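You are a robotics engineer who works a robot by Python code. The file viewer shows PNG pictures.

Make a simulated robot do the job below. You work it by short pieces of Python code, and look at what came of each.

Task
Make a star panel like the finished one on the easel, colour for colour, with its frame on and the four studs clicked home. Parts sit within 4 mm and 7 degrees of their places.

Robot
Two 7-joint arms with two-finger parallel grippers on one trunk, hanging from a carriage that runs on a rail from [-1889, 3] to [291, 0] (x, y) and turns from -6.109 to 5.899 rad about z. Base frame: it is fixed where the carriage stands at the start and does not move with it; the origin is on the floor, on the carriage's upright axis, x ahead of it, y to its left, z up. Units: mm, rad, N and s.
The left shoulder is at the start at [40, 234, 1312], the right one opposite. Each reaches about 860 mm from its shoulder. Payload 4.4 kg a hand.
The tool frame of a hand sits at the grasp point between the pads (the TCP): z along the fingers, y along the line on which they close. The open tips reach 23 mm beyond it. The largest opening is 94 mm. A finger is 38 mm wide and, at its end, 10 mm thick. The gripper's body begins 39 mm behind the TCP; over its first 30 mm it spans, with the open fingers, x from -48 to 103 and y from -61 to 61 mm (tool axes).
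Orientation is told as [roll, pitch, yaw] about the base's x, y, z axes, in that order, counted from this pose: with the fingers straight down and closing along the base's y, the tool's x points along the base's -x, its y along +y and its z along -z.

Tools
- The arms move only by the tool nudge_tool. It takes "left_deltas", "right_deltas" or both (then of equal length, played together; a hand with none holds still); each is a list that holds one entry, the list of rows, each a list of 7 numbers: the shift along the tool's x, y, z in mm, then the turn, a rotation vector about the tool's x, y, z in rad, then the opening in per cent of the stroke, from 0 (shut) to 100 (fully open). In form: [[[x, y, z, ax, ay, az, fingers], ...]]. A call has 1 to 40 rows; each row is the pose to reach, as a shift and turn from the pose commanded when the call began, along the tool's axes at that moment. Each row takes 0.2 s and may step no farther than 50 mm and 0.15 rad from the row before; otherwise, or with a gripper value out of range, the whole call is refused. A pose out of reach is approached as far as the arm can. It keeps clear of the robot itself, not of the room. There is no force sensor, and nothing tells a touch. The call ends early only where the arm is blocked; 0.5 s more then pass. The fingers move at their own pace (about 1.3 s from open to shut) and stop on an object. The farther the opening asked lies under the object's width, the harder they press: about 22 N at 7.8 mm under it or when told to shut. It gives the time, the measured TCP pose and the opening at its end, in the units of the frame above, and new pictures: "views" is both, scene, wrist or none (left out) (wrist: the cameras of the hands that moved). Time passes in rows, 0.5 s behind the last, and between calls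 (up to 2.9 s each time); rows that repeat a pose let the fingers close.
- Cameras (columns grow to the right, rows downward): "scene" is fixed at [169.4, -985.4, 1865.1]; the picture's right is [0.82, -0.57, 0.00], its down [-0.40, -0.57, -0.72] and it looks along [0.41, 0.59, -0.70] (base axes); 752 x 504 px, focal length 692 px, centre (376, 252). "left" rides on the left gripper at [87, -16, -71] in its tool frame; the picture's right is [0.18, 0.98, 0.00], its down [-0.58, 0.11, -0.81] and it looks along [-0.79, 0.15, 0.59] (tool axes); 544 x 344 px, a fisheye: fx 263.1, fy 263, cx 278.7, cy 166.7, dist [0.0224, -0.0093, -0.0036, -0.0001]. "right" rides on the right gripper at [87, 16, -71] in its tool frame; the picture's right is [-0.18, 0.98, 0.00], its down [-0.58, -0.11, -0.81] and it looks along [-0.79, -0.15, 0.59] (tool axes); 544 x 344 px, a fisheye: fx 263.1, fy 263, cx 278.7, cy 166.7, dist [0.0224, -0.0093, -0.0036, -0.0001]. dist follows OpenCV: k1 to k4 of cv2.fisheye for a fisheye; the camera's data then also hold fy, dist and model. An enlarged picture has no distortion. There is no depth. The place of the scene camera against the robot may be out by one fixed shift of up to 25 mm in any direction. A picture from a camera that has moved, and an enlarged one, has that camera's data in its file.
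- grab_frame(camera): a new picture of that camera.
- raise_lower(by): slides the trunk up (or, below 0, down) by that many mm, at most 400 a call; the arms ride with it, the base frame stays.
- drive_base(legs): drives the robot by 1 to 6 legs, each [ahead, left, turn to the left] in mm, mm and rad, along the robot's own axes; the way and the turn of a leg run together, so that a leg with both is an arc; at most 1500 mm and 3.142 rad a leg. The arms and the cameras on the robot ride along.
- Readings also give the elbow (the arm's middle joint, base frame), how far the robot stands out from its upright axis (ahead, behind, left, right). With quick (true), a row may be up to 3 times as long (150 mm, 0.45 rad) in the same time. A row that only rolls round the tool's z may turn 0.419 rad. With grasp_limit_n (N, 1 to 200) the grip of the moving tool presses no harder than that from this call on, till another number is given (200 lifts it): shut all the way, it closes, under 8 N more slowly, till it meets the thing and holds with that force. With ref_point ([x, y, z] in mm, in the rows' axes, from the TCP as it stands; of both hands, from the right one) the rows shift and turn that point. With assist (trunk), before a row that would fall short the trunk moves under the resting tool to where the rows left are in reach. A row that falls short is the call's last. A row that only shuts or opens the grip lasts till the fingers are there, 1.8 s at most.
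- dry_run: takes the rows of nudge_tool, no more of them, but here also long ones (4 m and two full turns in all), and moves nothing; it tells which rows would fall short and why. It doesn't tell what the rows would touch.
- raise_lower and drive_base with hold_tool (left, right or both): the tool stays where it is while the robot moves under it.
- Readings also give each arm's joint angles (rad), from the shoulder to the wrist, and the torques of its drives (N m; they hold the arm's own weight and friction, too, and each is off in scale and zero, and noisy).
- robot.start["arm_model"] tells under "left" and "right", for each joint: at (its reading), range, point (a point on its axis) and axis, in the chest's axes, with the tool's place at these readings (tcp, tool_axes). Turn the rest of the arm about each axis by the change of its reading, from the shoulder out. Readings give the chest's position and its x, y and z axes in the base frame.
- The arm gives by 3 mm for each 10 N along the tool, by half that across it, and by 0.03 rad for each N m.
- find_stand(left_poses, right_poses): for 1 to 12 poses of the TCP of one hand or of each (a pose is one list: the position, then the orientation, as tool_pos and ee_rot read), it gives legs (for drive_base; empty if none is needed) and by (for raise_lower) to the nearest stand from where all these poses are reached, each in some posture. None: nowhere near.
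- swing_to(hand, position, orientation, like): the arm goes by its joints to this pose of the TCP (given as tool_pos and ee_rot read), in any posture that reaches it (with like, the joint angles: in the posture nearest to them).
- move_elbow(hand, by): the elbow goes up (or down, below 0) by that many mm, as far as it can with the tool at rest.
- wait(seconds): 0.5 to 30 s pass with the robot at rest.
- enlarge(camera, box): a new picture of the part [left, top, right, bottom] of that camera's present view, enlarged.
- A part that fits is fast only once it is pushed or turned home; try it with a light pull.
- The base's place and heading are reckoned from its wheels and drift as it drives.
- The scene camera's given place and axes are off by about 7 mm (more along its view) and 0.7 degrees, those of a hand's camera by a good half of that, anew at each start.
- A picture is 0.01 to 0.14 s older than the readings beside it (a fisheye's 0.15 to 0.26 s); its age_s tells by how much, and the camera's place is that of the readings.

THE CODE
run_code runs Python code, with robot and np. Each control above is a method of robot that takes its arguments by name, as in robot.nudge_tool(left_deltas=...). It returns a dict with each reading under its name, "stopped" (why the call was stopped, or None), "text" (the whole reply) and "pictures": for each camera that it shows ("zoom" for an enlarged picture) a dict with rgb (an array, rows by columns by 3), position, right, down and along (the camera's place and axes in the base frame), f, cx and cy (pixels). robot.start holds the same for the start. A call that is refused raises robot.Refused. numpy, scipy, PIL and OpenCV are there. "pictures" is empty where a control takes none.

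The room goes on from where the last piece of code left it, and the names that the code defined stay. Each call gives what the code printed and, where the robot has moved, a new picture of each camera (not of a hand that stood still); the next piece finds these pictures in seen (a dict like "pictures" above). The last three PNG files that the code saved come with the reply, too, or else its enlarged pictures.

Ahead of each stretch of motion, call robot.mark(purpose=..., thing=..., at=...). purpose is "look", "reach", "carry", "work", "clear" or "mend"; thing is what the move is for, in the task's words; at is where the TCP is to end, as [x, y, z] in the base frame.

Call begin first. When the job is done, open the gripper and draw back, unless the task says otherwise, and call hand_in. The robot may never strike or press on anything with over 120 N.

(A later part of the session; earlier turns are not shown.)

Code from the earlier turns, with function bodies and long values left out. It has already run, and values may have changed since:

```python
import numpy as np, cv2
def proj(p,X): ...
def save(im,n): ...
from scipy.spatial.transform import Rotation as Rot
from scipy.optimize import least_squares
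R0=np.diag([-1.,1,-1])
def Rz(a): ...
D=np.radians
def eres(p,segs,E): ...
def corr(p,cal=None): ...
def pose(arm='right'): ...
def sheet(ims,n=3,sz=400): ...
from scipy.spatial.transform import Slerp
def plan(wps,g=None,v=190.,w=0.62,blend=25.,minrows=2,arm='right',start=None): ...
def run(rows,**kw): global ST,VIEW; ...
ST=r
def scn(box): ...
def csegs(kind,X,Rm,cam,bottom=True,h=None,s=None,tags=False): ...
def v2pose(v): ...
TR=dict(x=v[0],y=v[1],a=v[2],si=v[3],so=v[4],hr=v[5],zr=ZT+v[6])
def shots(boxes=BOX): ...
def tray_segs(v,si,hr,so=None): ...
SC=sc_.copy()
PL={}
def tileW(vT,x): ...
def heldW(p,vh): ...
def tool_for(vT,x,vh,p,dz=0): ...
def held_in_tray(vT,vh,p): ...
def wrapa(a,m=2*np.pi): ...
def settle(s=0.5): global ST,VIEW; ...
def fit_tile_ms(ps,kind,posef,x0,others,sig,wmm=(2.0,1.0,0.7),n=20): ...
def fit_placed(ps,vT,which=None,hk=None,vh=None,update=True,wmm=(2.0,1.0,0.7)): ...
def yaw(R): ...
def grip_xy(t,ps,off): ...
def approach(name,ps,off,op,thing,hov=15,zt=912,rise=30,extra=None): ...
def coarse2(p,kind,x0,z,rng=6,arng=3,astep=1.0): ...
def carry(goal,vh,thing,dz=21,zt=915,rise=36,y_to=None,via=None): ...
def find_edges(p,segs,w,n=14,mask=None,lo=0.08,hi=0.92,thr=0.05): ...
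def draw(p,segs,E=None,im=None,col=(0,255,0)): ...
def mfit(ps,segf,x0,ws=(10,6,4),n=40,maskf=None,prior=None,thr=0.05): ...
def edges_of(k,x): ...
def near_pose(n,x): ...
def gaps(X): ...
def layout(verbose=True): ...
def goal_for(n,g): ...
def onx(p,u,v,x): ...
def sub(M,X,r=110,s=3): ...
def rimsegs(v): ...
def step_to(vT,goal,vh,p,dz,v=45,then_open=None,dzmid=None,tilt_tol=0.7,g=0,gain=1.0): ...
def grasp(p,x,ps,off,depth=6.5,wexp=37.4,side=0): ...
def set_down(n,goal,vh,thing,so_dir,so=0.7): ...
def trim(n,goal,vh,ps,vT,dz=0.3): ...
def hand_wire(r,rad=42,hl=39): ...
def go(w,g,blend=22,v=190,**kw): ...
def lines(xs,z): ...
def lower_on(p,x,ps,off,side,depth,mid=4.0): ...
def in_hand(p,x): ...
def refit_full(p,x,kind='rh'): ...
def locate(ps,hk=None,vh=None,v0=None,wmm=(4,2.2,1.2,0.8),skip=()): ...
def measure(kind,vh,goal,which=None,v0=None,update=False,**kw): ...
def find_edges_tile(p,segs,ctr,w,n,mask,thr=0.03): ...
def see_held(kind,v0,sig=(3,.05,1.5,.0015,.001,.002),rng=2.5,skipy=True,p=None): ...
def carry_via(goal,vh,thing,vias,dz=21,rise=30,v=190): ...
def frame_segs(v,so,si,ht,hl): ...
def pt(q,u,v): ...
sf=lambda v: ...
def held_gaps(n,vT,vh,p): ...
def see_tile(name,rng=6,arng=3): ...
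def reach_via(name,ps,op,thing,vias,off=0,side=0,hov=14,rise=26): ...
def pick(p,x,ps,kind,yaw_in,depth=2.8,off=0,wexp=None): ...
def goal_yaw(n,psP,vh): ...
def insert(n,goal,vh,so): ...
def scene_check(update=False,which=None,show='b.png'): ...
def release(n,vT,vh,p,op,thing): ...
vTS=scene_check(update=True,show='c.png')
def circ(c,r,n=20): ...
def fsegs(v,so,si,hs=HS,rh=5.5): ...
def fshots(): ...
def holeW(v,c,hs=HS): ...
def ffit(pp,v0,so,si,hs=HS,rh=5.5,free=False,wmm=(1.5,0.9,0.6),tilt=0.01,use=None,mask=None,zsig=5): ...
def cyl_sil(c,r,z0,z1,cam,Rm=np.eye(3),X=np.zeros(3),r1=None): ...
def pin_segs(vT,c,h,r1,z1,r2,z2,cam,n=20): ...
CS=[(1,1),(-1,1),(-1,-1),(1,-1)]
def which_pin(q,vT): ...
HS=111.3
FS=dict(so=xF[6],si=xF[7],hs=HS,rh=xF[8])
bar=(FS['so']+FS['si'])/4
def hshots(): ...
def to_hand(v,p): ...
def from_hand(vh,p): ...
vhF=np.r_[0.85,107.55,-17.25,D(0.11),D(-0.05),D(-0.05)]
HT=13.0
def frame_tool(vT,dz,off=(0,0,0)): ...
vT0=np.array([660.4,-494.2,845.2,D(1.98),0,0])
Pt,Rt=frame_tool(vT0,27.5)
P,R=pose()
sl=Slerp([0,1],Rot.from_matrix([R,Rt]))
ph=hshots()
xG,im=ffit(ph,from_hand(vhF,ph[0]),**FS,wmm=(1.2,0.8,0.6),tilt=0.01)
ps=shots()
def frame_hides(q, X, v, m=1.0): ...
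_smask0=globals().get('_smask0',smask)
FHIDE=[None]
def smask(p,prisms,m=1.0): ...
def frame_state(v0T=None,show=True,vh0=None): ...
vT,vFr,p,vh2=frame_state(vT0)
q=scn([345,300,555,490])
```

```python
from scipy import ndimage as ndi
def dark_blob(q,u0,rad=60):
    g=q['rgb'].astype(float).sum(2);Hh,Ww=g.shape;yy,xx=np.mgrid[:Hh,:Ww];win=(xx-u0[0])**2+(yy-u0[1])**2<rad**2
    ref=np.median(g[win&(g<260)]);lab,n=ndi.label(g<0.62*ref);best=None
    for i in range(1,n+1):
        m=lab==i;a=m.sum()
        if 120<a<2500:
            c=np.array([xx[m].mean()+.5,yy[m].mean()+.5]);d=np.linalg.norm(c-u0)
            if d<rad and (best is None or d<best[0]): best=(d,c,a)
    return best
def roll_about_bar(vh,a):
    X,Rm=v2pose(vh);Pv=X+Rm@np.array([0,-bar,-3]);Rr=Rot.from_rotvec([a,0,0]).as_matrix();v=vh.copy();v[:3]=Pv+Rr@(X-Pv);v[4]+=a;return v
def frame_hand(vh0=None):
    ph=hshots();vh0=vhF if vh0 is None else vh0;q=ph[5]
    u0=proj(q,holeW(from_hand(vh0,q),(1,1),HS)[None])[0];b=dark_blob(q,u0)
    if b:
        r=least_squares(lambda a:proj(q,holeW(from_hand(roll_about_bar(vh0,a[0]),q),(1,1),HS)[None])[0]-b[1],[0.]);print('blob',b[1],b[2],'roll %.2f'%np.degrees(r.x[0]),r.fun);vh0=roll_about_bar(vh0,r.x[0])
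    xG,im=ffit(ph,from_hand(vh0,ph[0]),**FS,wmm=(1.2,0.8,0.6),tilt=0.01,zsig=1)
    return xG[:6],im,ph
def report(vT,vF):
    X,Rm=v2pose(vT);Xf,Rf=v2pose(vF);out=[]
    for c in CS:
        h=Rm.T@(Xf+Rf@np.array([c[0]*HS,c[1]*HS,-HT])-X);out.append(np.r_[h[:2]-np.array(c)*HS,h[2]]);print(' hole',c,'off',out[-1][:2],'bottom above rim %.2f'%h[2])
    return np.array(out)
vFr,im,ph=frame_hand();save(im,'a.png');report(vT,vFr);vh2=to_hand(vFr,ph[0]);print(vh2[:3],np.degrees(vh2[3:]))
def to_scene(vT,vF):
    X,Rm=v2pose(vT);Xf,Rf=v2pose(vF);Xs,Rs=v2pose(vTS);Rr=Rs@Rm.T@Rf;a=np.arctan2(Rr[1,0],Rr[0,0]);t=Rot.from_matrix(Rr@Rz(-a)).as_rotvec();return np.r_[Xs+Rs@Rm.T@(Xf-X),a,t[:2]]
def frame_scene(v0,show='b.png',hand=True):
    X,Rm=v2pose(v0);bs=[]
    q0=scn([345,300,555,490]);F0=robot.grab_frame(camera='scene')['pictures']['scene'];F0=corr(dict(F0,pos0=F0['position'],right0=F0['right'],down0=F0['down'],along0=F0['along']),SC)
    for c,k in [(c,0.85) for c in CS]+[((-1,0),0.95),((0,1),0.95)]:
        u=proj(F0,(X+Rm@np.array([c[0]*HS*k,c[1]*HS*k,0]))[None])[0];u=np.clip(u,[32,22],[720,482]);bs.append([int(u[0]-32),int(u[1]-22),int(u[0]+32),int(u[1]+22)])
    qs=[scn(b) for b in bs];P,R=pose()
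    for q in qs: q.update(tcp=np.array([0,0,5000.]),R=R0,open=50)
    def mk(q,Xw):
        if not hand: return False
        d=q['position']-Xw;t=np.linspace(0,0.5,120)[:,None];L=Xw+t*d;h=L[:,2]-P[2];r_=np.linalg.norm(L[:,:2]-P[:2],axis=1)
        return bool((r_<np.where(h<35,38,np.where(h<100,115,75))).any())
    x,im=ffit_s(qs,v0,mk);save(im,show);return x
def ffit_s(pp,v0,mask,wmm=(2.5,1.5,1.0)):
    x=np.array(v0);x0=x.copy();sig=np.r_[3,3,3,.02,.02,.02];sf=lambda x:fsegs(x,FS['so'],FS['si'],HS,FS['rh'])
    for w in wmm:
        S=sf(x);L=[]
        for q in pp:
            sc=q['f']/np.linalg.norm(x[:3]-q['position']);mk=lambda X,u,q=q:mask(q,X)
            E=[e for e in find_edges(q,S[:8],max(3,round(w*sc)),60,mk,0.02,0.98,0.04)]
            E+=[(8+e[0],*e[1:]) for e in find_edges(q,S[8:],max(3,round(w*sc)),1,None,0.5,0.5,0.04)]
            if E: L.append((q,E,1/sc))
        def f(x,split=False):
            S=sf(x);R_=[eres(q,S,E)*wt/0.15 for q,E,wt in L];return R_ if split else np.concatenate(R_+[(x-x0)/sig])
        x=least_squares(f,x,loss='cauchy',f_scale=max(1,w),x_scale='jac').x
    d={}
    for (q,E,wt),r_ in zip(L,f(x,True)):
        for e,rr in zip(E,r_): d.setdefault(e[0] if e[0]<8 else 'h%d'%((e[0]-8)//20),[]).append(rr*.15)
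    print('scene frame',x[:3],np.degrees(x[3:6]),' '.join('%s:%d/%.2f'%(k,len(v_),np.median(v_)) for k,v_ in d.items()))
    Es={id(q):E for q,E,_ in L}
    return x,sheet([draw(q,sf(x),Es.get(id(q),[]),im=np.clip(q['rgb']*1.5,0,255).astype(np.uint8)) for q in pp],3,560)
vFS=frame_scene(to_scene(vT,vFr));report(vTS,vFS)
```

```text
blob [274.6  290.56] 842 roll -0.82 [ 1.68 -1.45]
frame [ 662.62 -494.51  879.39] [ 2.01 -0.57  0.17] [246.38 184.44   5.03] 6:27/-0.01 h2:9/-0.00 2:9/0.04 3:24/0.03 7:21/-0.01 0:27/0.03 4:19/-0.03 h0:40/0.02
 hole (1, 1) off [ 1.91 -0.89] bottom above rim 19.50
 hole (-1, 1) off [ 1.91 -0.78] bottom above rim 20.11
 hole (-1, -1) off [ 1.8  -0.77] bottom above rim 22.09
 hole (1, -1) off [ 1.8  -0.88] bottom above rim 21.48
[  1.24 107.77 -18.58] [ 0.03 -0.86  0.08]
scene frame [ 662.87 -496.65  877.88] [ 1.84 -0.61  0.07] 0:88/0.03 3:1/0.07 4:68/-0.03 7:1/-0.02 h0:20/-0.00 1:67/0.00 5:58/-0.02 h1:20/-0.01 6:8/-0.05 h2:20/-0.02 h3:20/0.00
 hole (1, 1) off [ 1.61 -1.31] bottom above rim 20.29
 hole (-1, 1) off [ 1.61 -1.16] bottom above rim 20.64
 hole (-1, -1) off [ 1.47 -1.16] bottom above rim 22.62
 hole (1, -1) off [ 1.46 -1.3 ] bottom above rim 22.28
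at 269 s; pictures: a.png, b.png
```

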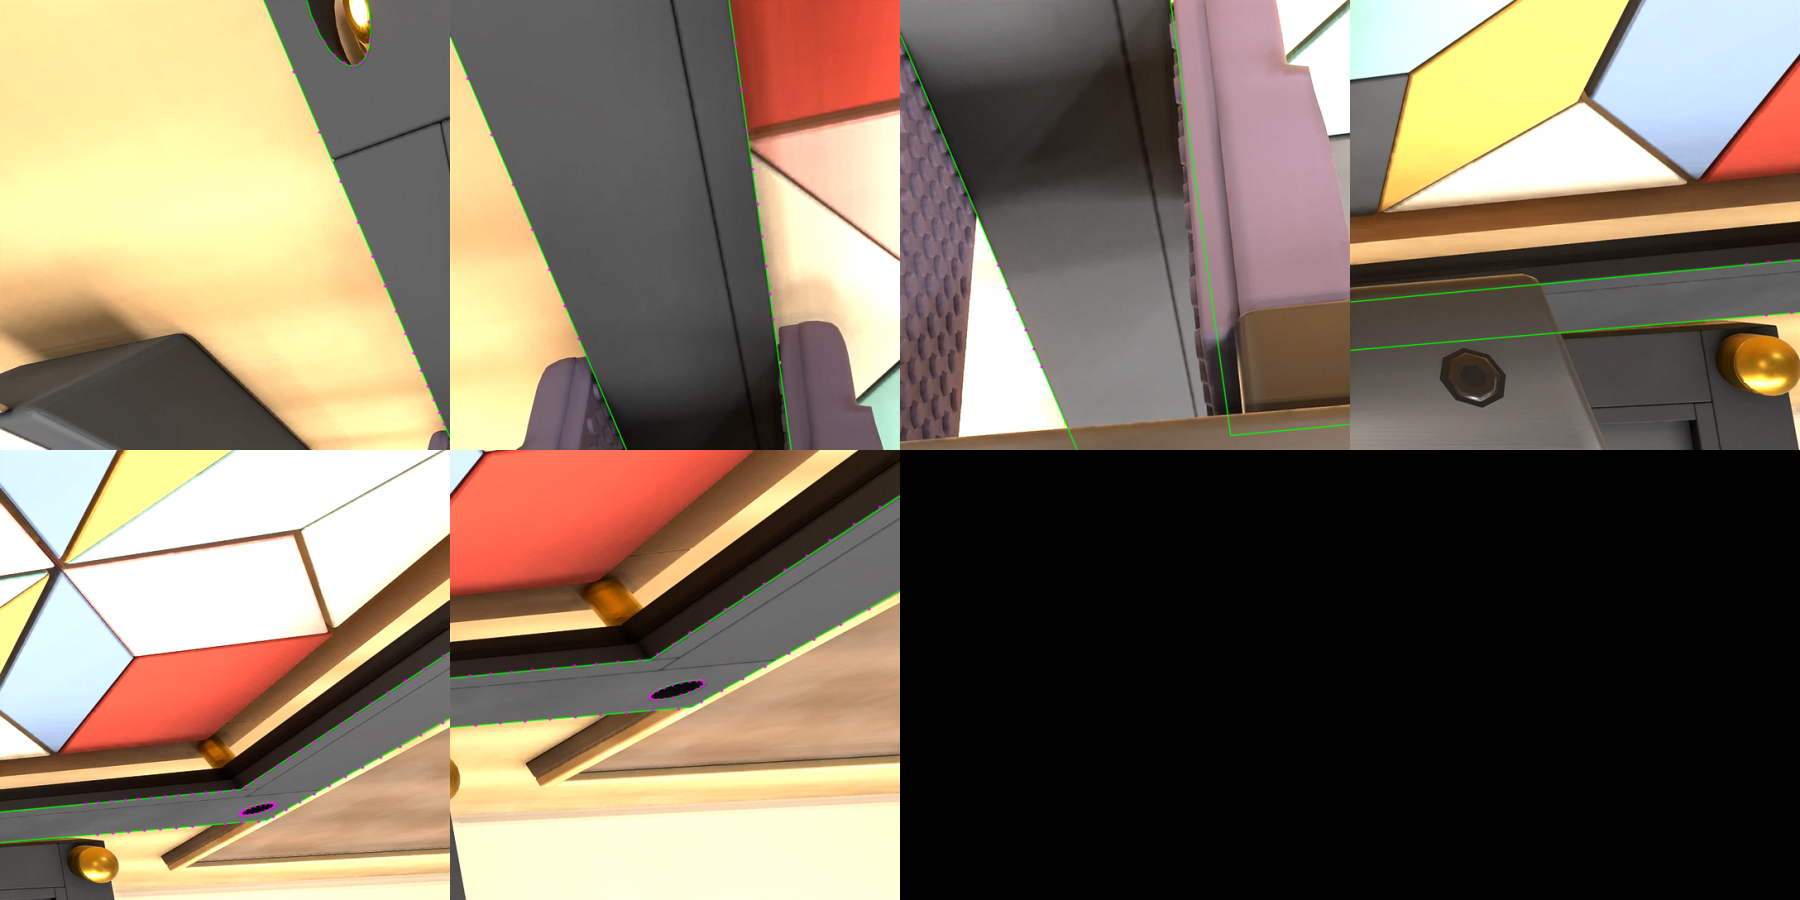

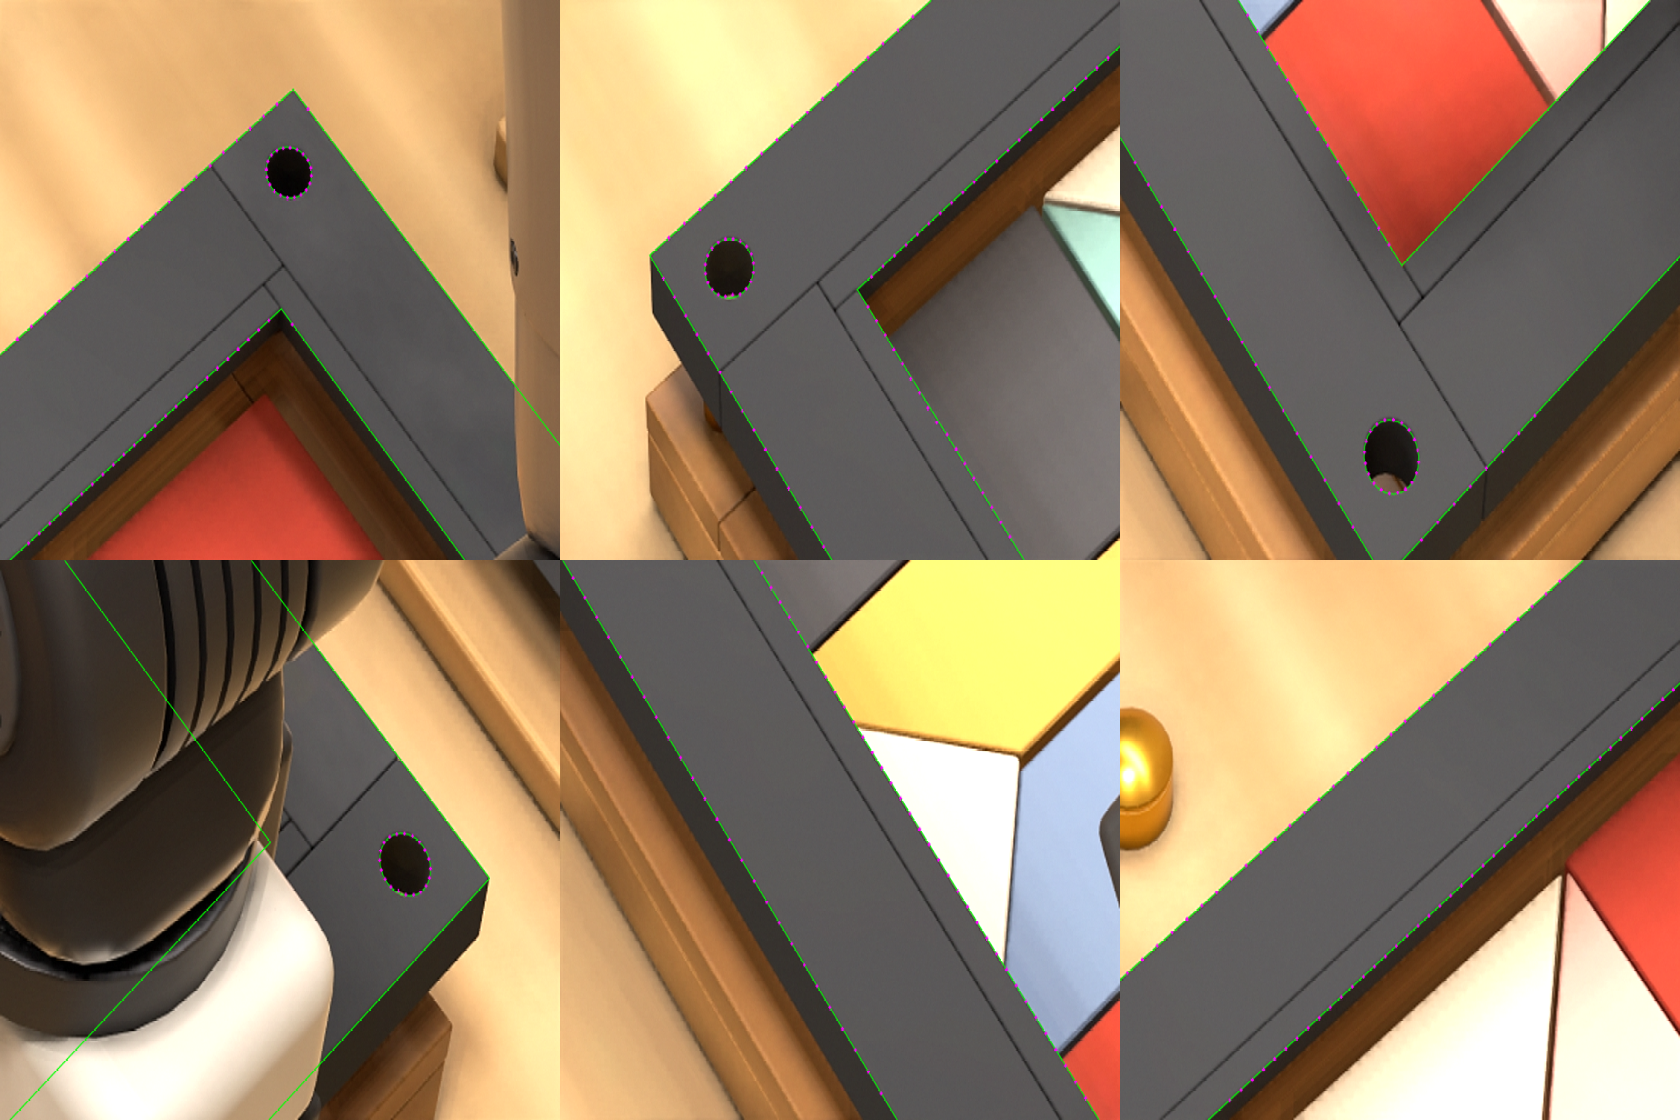

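```python
def frame_step(off,dz,dyaw=0,v=22,lead=0.7):
    P,R=pose();d=Rz(vT[3])@np.array([off[0],off[1],0.]);C=P+R@R0@np.r_[vh2[:2],0];Rn=Rz(dyaw)@R;Pn=C+Rz(dyaw)@(P-C)+d
    run(plan([(Pn+[0,0,-min(lead,-dz)],Rn),(Pn+[0,0,dz],Rn)],g=0,v=v,minrows=2,blend=1));settle()
def frame_meas():
    global vT,vFr,vh2,vFS,HA,HB
    vFr,im,ph=frame_hand(vh2);save(im,'a.png');vh2=to_hand(vFr,ph[0]);print('in hand',vh2[:3],np.degrees(vh2[3:]))
    ps=shots([[335,0,520,120],[340,100,500,225],[290,0,400,110],[400,20,544,130],[440,90,544,200]])
    FHIDE[0]=vFr
    try: vT,obs=locate(ps,None,None,vT)
    finally: FHIDE[0]=None
    HA=report(vT,vFr);vFS=frame_scene(to_scene(vT,vFr));HB=report(vTS,vFS);print(ST['right_joint torques'])
frame_step([-1.7,0.95],-4.0);frame_meas()
```

```text
rows 3 stopped None tcp [662.5, -599.8, 893.3] rot [0.17 0.11 1.78] w 30.5 q [-0.826, 1.887, -0.909, 1.583, 0.738, 0.278, 1.457] chest z 1312.3
settled 270.7 [662.4, -599.7, 893.2] [0.29 0.11 1.78] 30.5 [-0.826, 1.887, -0.909, 1.583, 0.738, 0.279, 1.457]
blob [274.57 290.53] 841 roll 0.01 [ 0.01 -0.01]
frame [ 659.99 -492.41  875.05] [ 1.81 -0.58  0.2 ] [246.38 184.44   5.03] 6:27/-0.01 h2:9/-0.01 2:9/0.03 3:24/0.04 7:22/-0.01 0:27/0.00 4:19/-0.02 h0:40/0.02
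in hand [  1.23 107.78 -18.49] [ 0.02 -0.82  0.15]
loc [ 660.53 -493.65  844.92] 2.03 rim:59/0.01 rh4:98/0.06 rh3:78/0.03 rh2:99/0.02 rh1:163/0.03 rh0:155/0.05 rh7:111/0.10 rh6:99/0.07 rh5:128/0.07 sq1:15/0.06 sq2:46/0.10 sq0:97/0.04 sq3:31/0.19 tr2:30/0.03 tr1:70/0.04 tr0:60/0.02 tr3:39/0.25
 hole (1, 1) off [-0.14  0.68] bottom above rim 15.78
 hole (-1, 1) off [-0.13  1.54] bottom above rim 16.49
 hole (-1, -1) off [-0.99  1.55] bottom above rim 18.48
 hole (1, -1) off [-0.99  0.69] bottom above rim 17.77
scene frame [ 660.33 -494.76  874.02] [ 1.63 -0.62  0.02] 0:89/0.03 4:69/-0.03 h0:20/0.00 1:61/-0.00 5:59/-0.02 h1:20/-0.01 6:8/-0.07 h2:20/-0.01 h3:20/-0.00
 hole (1, 1) off [-0.45  0.26] bottom above rim 16.52
 hole (-1, 1) off [-0.44  1.22] bottom above rim 16.68
 hole (-1, -1) off [-1.41  1.23] bottom above rim 18.68
 hole (1, -1) off [-1.41  0.27] bottom above rim 18.52
[2.58, 15.12, -1.92, -2.9, -0.07, 0.28, 0.1]
at 271 s; pictures: scene, right, a.png, b.png
```

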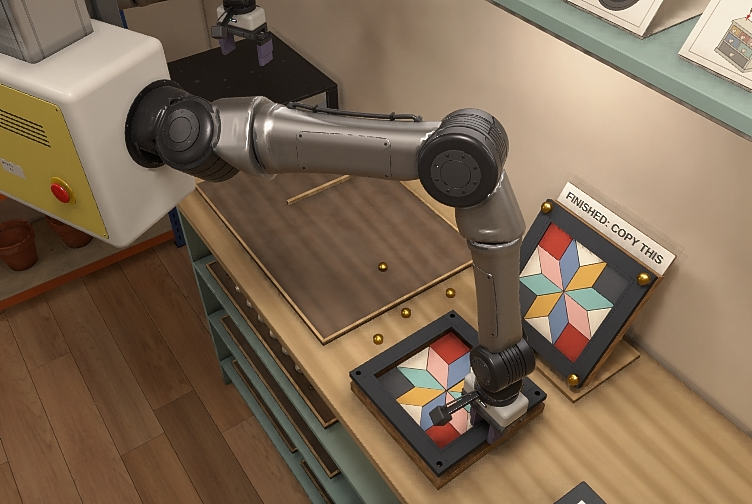

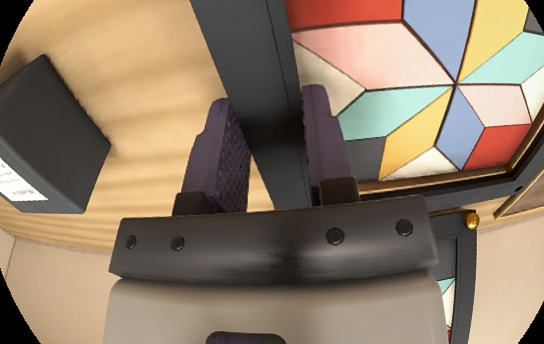

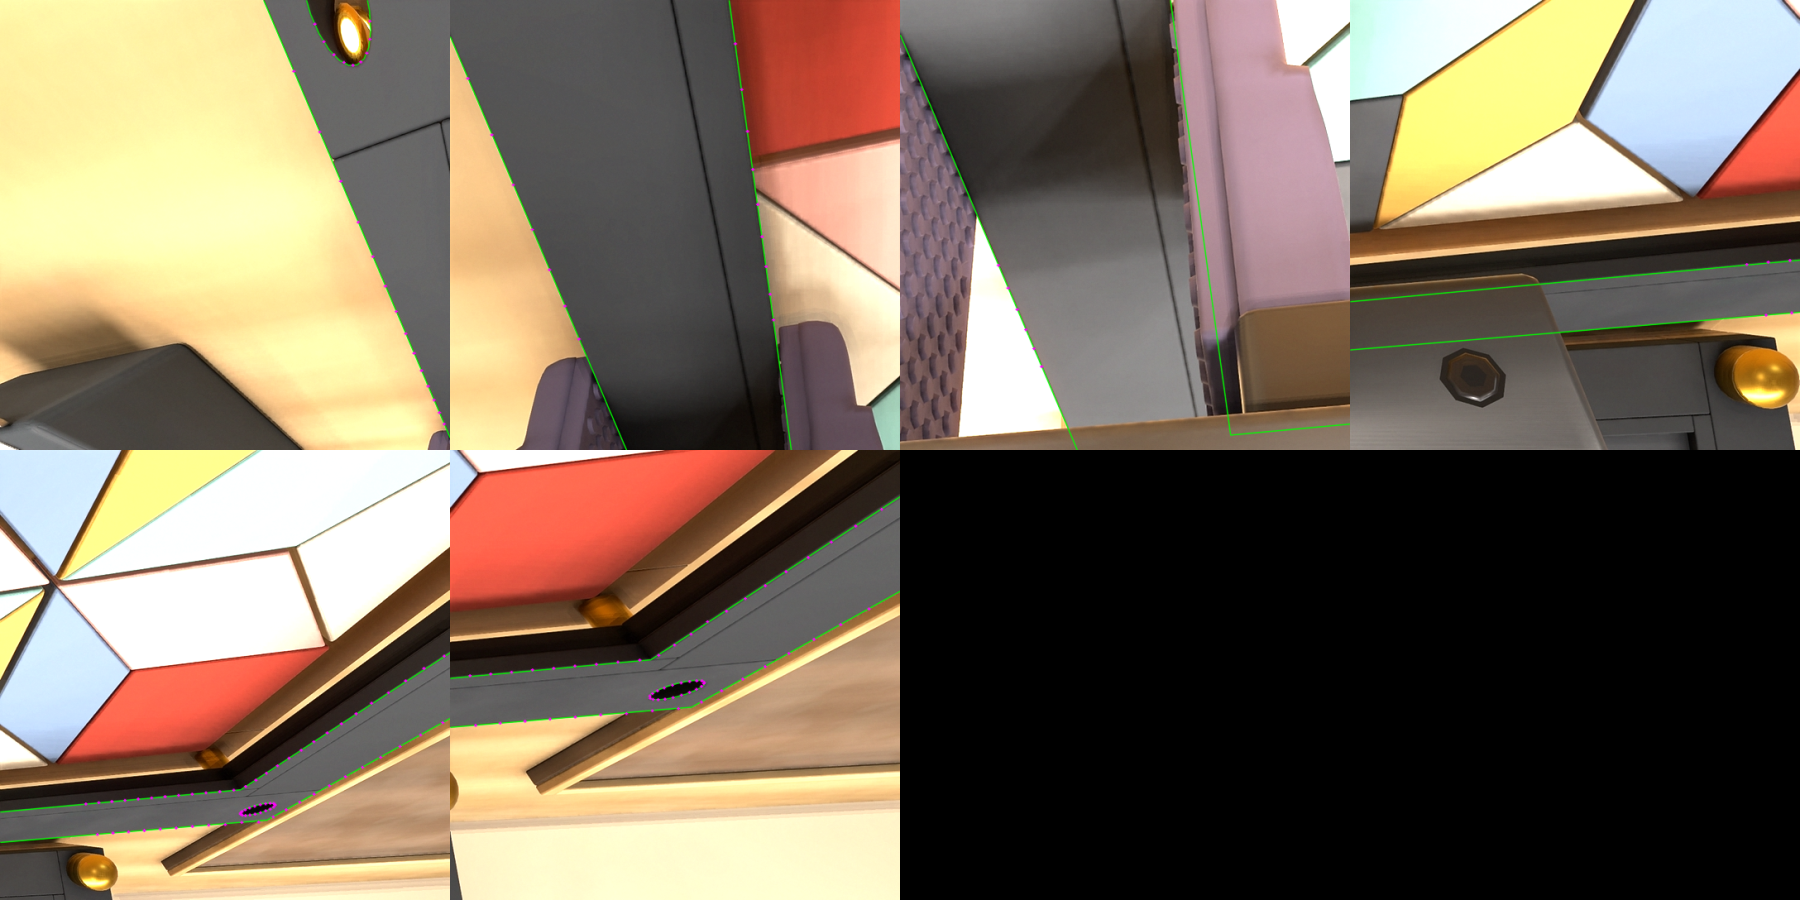

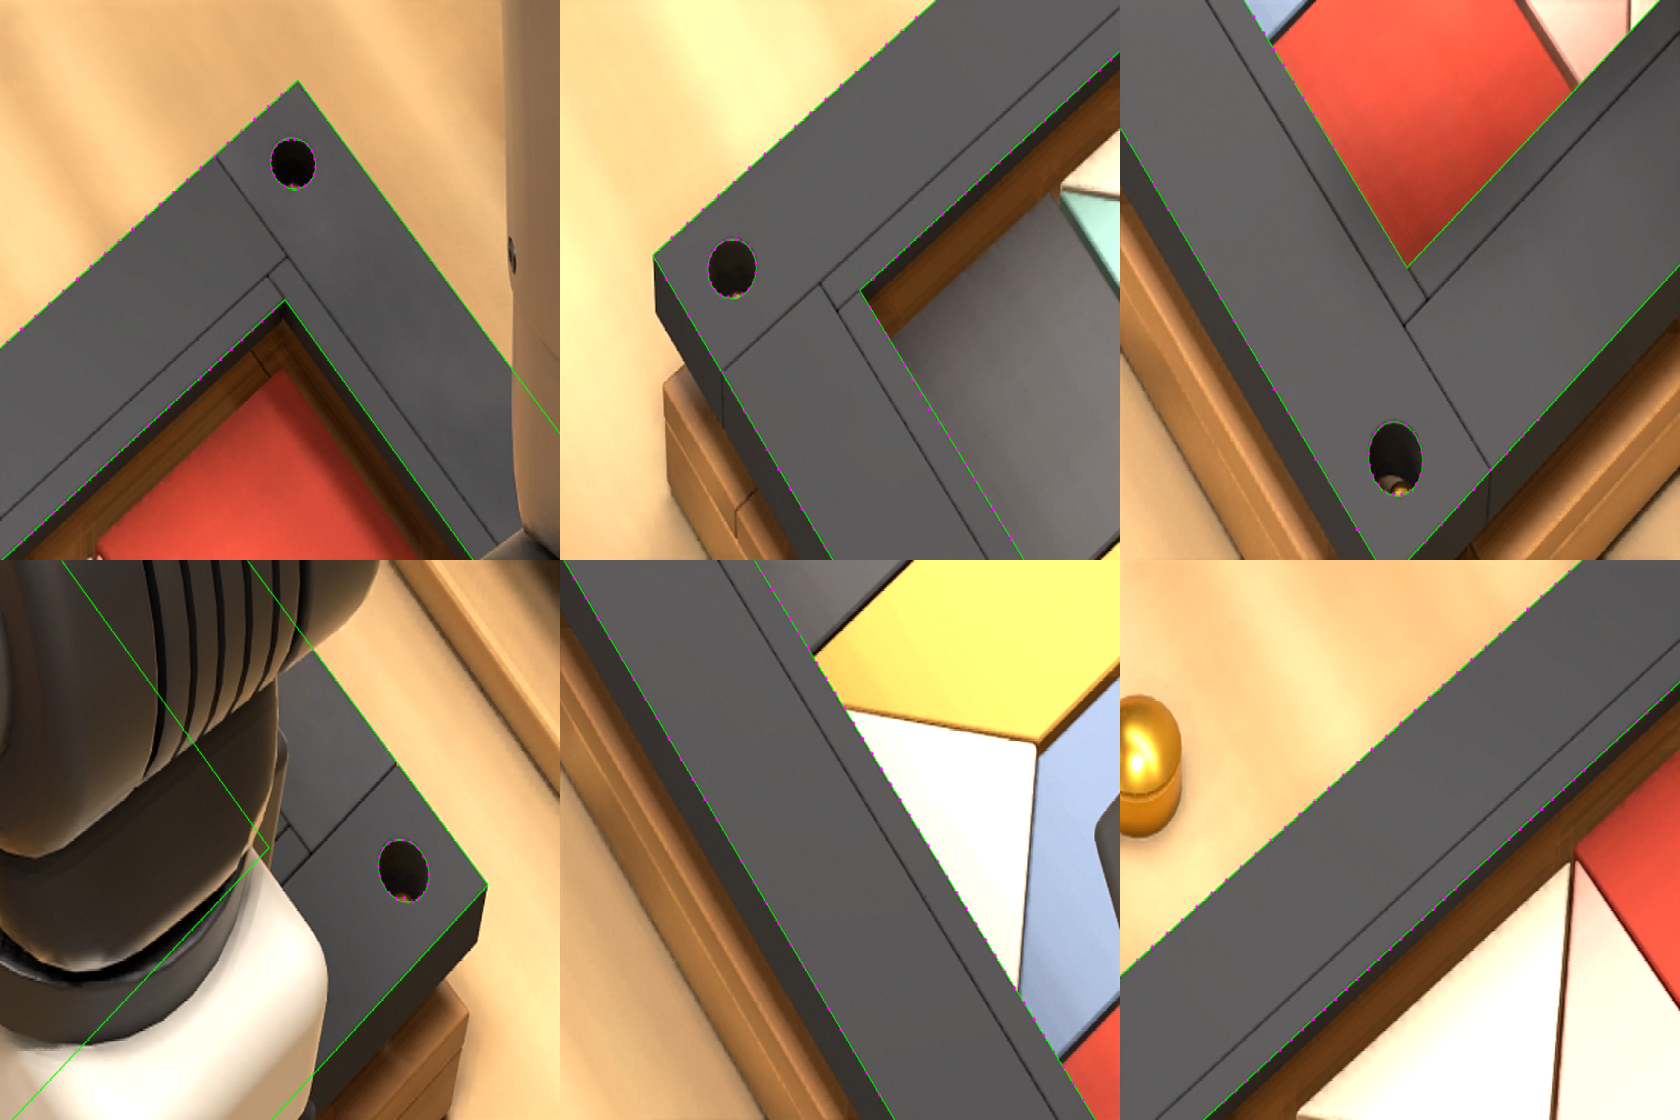

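```python
frame_step([0.55,-0.75],-6.0,dyaw=D(0.2),v=14,lead=0.5);frame_meas()
```

```text
rows 5 stopped None tcp [663.5, -602.3, 886.2] rot [ 0.29 -0.23  2.18] w 30.5 q [-0.845, 1.868, -0.883, 1.562, 0.721, 0.276, 1.461] chest z 1312.3
settled 272.4 [663.4, -602.4, 886.3] [ 0.29 -0.23  2.18] 30.5 [-0.843, 1.868, -0.883, 1.562, 0.723, 0.276, 1.461]
blob [277.31 291.23] 604 roll 0.12 [-1.29  1.1 ]
frame [ 660.32 -494.85  869.05] [ 2.2  -0.54 -0.11] [246.38 184.44   5.03] 6:27/-0.02 h2:9/-0.02 2:9/0.02 3:24/0.04 7:21/-0.01 0:27/0.00 4:19/-0.03 h0:40/0.01
in hand [  1.25 107.78 -18.47] [ 0.02 -0.82  0.17]
loc [ 660.83 -494.42  845.23] 1.98 rh4:103/0.07 rh3:76/0.02 rh2:95/0.02 rh1:152/0.04 rh0:153/0.05 rh7:105/0.08 rh6:97/0.06 rh5:135/0.07 sq2:46/0.09 sq0:92/0.06 sq3:29/0.16 tr2:28/0.04 tr1:63/0.04 tr0:42/0.03 tr3:42/0.30 sq1:10/0.05
 hole (1, 1) off [-0.96 -0.12] bottom above rim 10.11
 hole (-1, 1) off [-0.96 -1.  ] bottom above rim 9.63
 hole (-1, -1) off [-0.07 -0.99] bottom above rim 11.53
 hole (1, -1) off [-0.08 -0.11] bottom above rim 12.00
scene frame [ 660.46 -496.4   867.65] [ 2.07 -0.55 -0.27] 0:88/0.03 3:2/0.06 4:68/-0.03 7:2/-0.01 h0:20/-0.00 1:63/-0.00 5:58/-0.02 h1:20/-0.01 6:8/-0.07 h2:20/-0.01 h3:20/0.01
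 hole (1, 1) off [-1.16 -0.5 ] bottom above rim 10.83
 hole (-1, 1) off [-1.15 -1.25] bottom above rim 9.85
 hole (-1, -1) off [-0.4  -1.25] bottom above rim 11.63
 hole (1, -1) off [-0.41 -0.49] bottom above rim 12.61
[3.31, 15.62, -1.67, -2.52, -0.05, 0.24, 0.05]
at 272 s; pictures: scene, right, a.png, b.png
```

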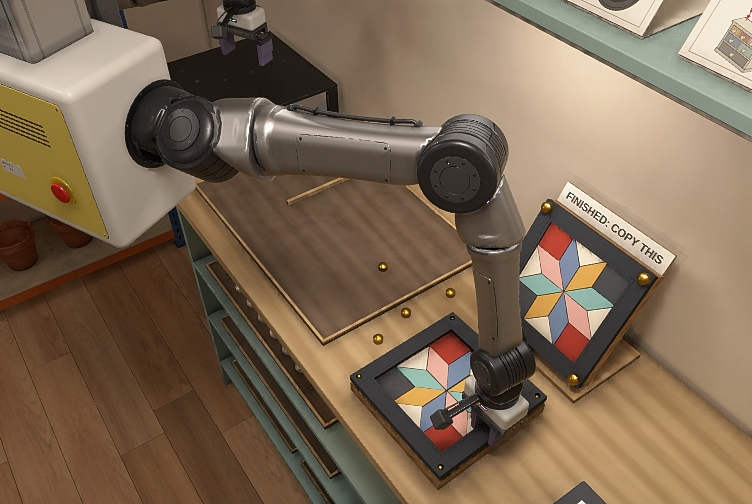

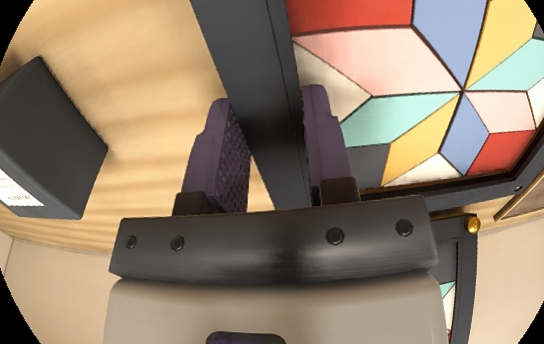

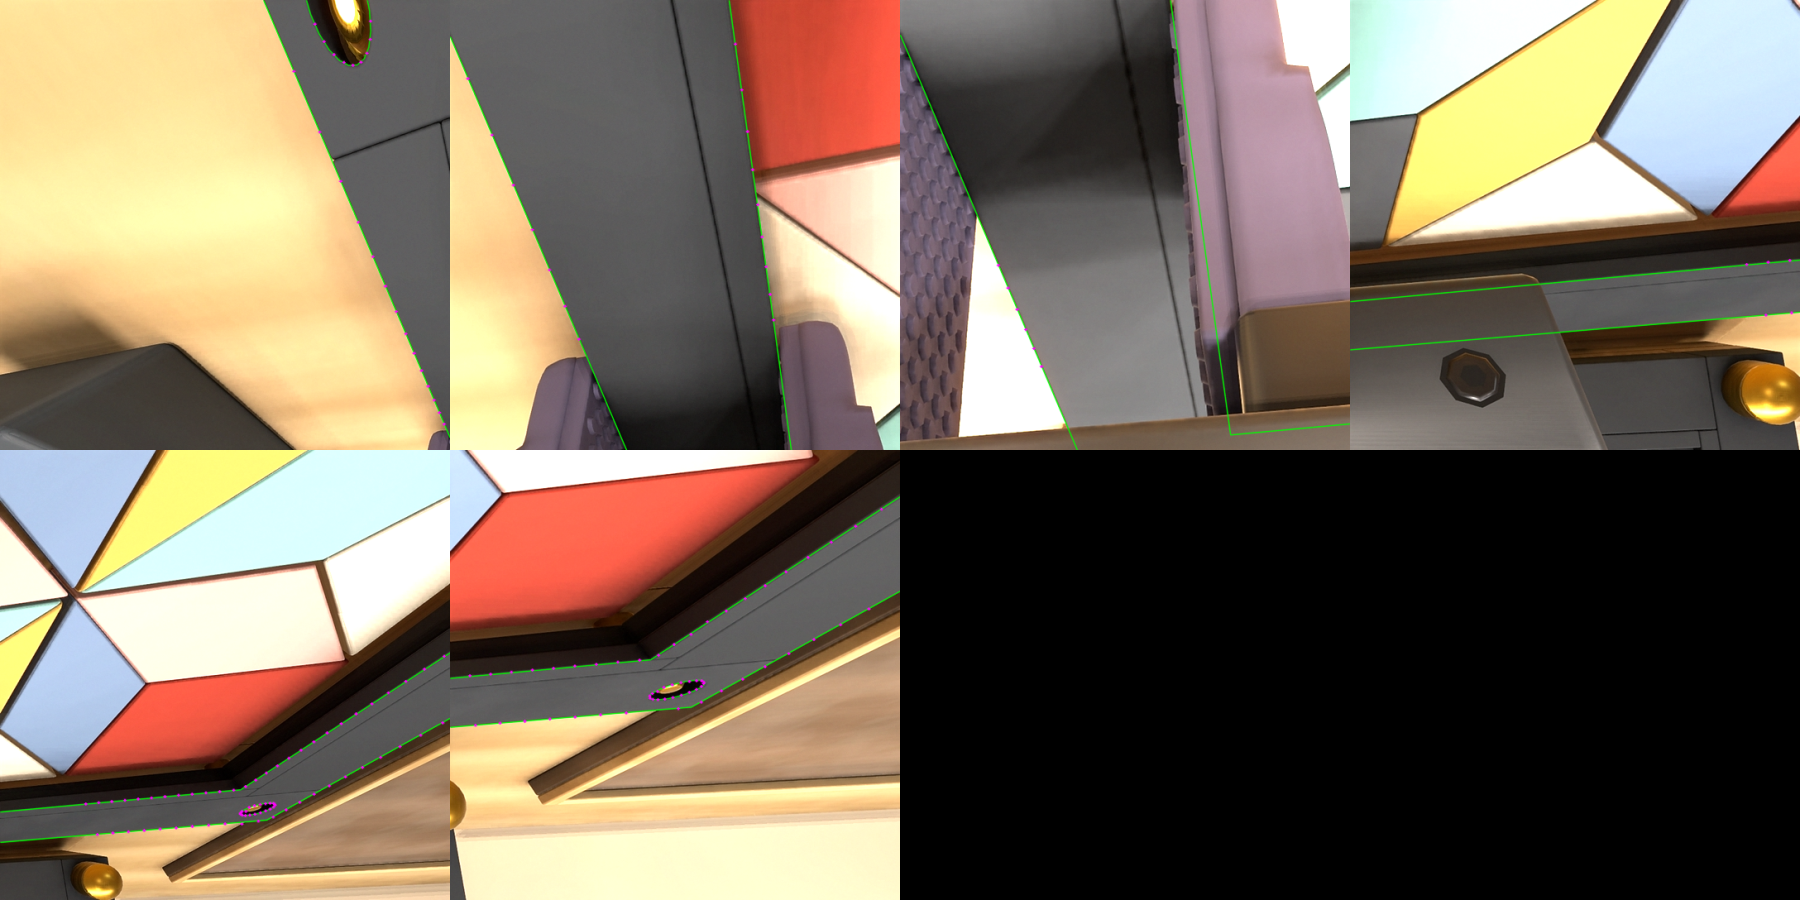

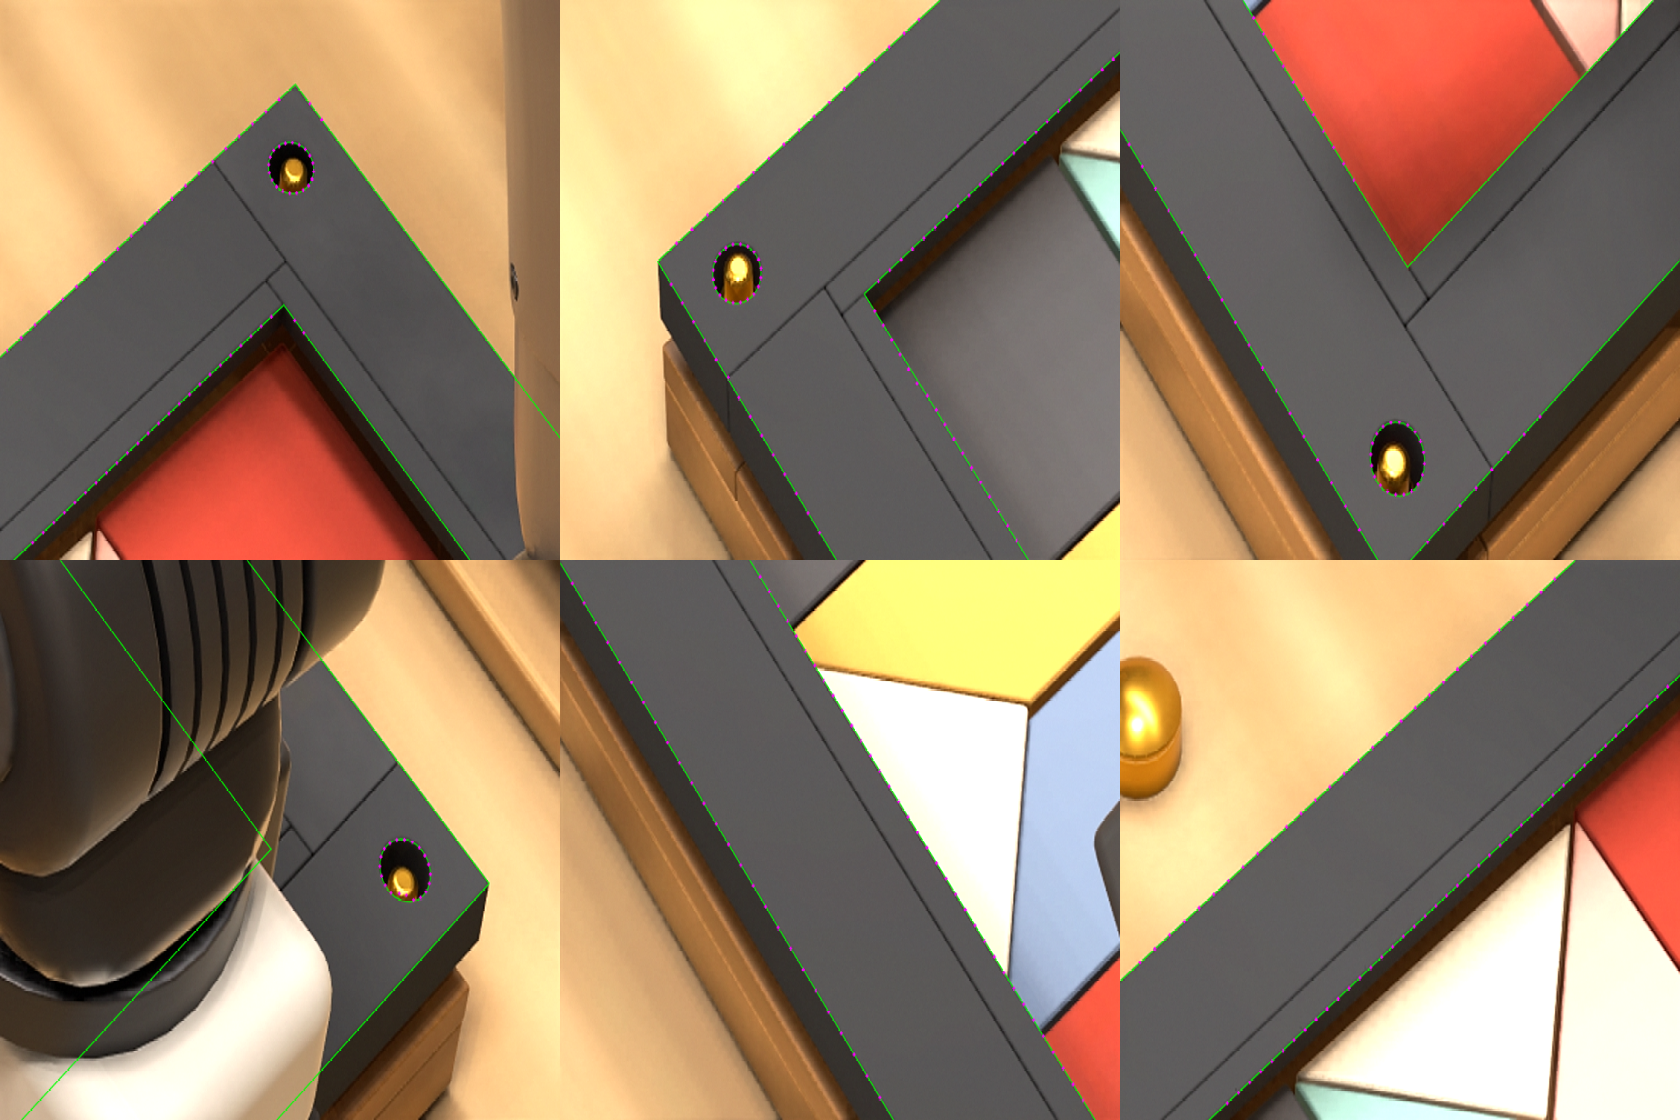

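```python
frame_step([0.3,0.3],-8.4,dyaw=D(-0.08),v=20,lead=1.0);frame_meas()
```

```text
rows 5 stopped None tcp [663.6, -602.2, 878.6] rot [ 0.4  -0.23  2.23] w 30.5 q [-0.887, 1.85, -0.834, 1.543, 0.696, 0.271, 1.484] chest z 1312.3
settled 274.3 [663.6, -602.2, 878.4] [ 0.4  -0.23  2.23] 30.5 [-0.887, 1.85, -0.834, 1.543, 0.696, 0.271, 1.484]
blob [276.37 296.46] 1114 roll 0.29 [ 1.75 -1.48]
frame [ 660.22 -493.84  860.82] [ 2.3  -0.38 -0.03] [246.38 184.44   5.03] 6:27/-0.01 h2:8/-0.01 2:9/0.01 3:24/0.04 7:21/-0.01 0:26/-0.00 4:19/-0.00 h0:36/0.02
in hand [  1.22 107.79 -18.42] [ 0.03 -0.8   0.19]
loc [ 660.48 -493.76  845.45] 2.00 rh4:107/0.08 rh3:76/0.02 rh2:88/0.03 rh1:142/0.04 rh0:134/0.05 rh7:90/0.08 rh6:94/0.05 rh5:142/0.05 sq2:46/0.08 sq0:71/0.06 sq3:22/0.15 tr2:26/0.03 tr1:57/0.06 tr0:27/0.03 tr3:37/0.32 sq1:8/0.04
 hole (1, 1) off [-0.83  0.4 ] bottom above rim 1.84
 hole (-1, 1) off [-0.83 -0.74] bottom above rim 1.64
 hole (-1, -1) off [ 0.31 -0.74] bottom above rim 2.91
 hole (1, -1) off [0.31 0.41] bottom above rim 3.11
scene frame [ 660.66 -496.17  859.38] [ 2.12 -0.43 -0.17] 0:89/0.03 3:2/0.04 4:68/-0.02 7:2/-0.01 h0:19/0.16 1:64/-0.00 5:60/-0.02 h1:20/0.07 6:8/-0.02 h2:19/0.05 h3:20/-0.02
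 hole (1, 1) off [-1.07 -0.13] bottom above rim 2.62
 hole (-1, 1) off [-1.07 -1.08] bottom above rim 2.01
 hole (-1, -1) off [-0.12 -1.08] bottom above rim 3.29
 hole (1, -1) off [-0.12 -0.13] bottom above rim 3.90
[3.07, 13.88, -1.78, -2.9, 0.04, 0.09, 0.07]
at 274 s; pictures: scene, right, a.png, b.png
```

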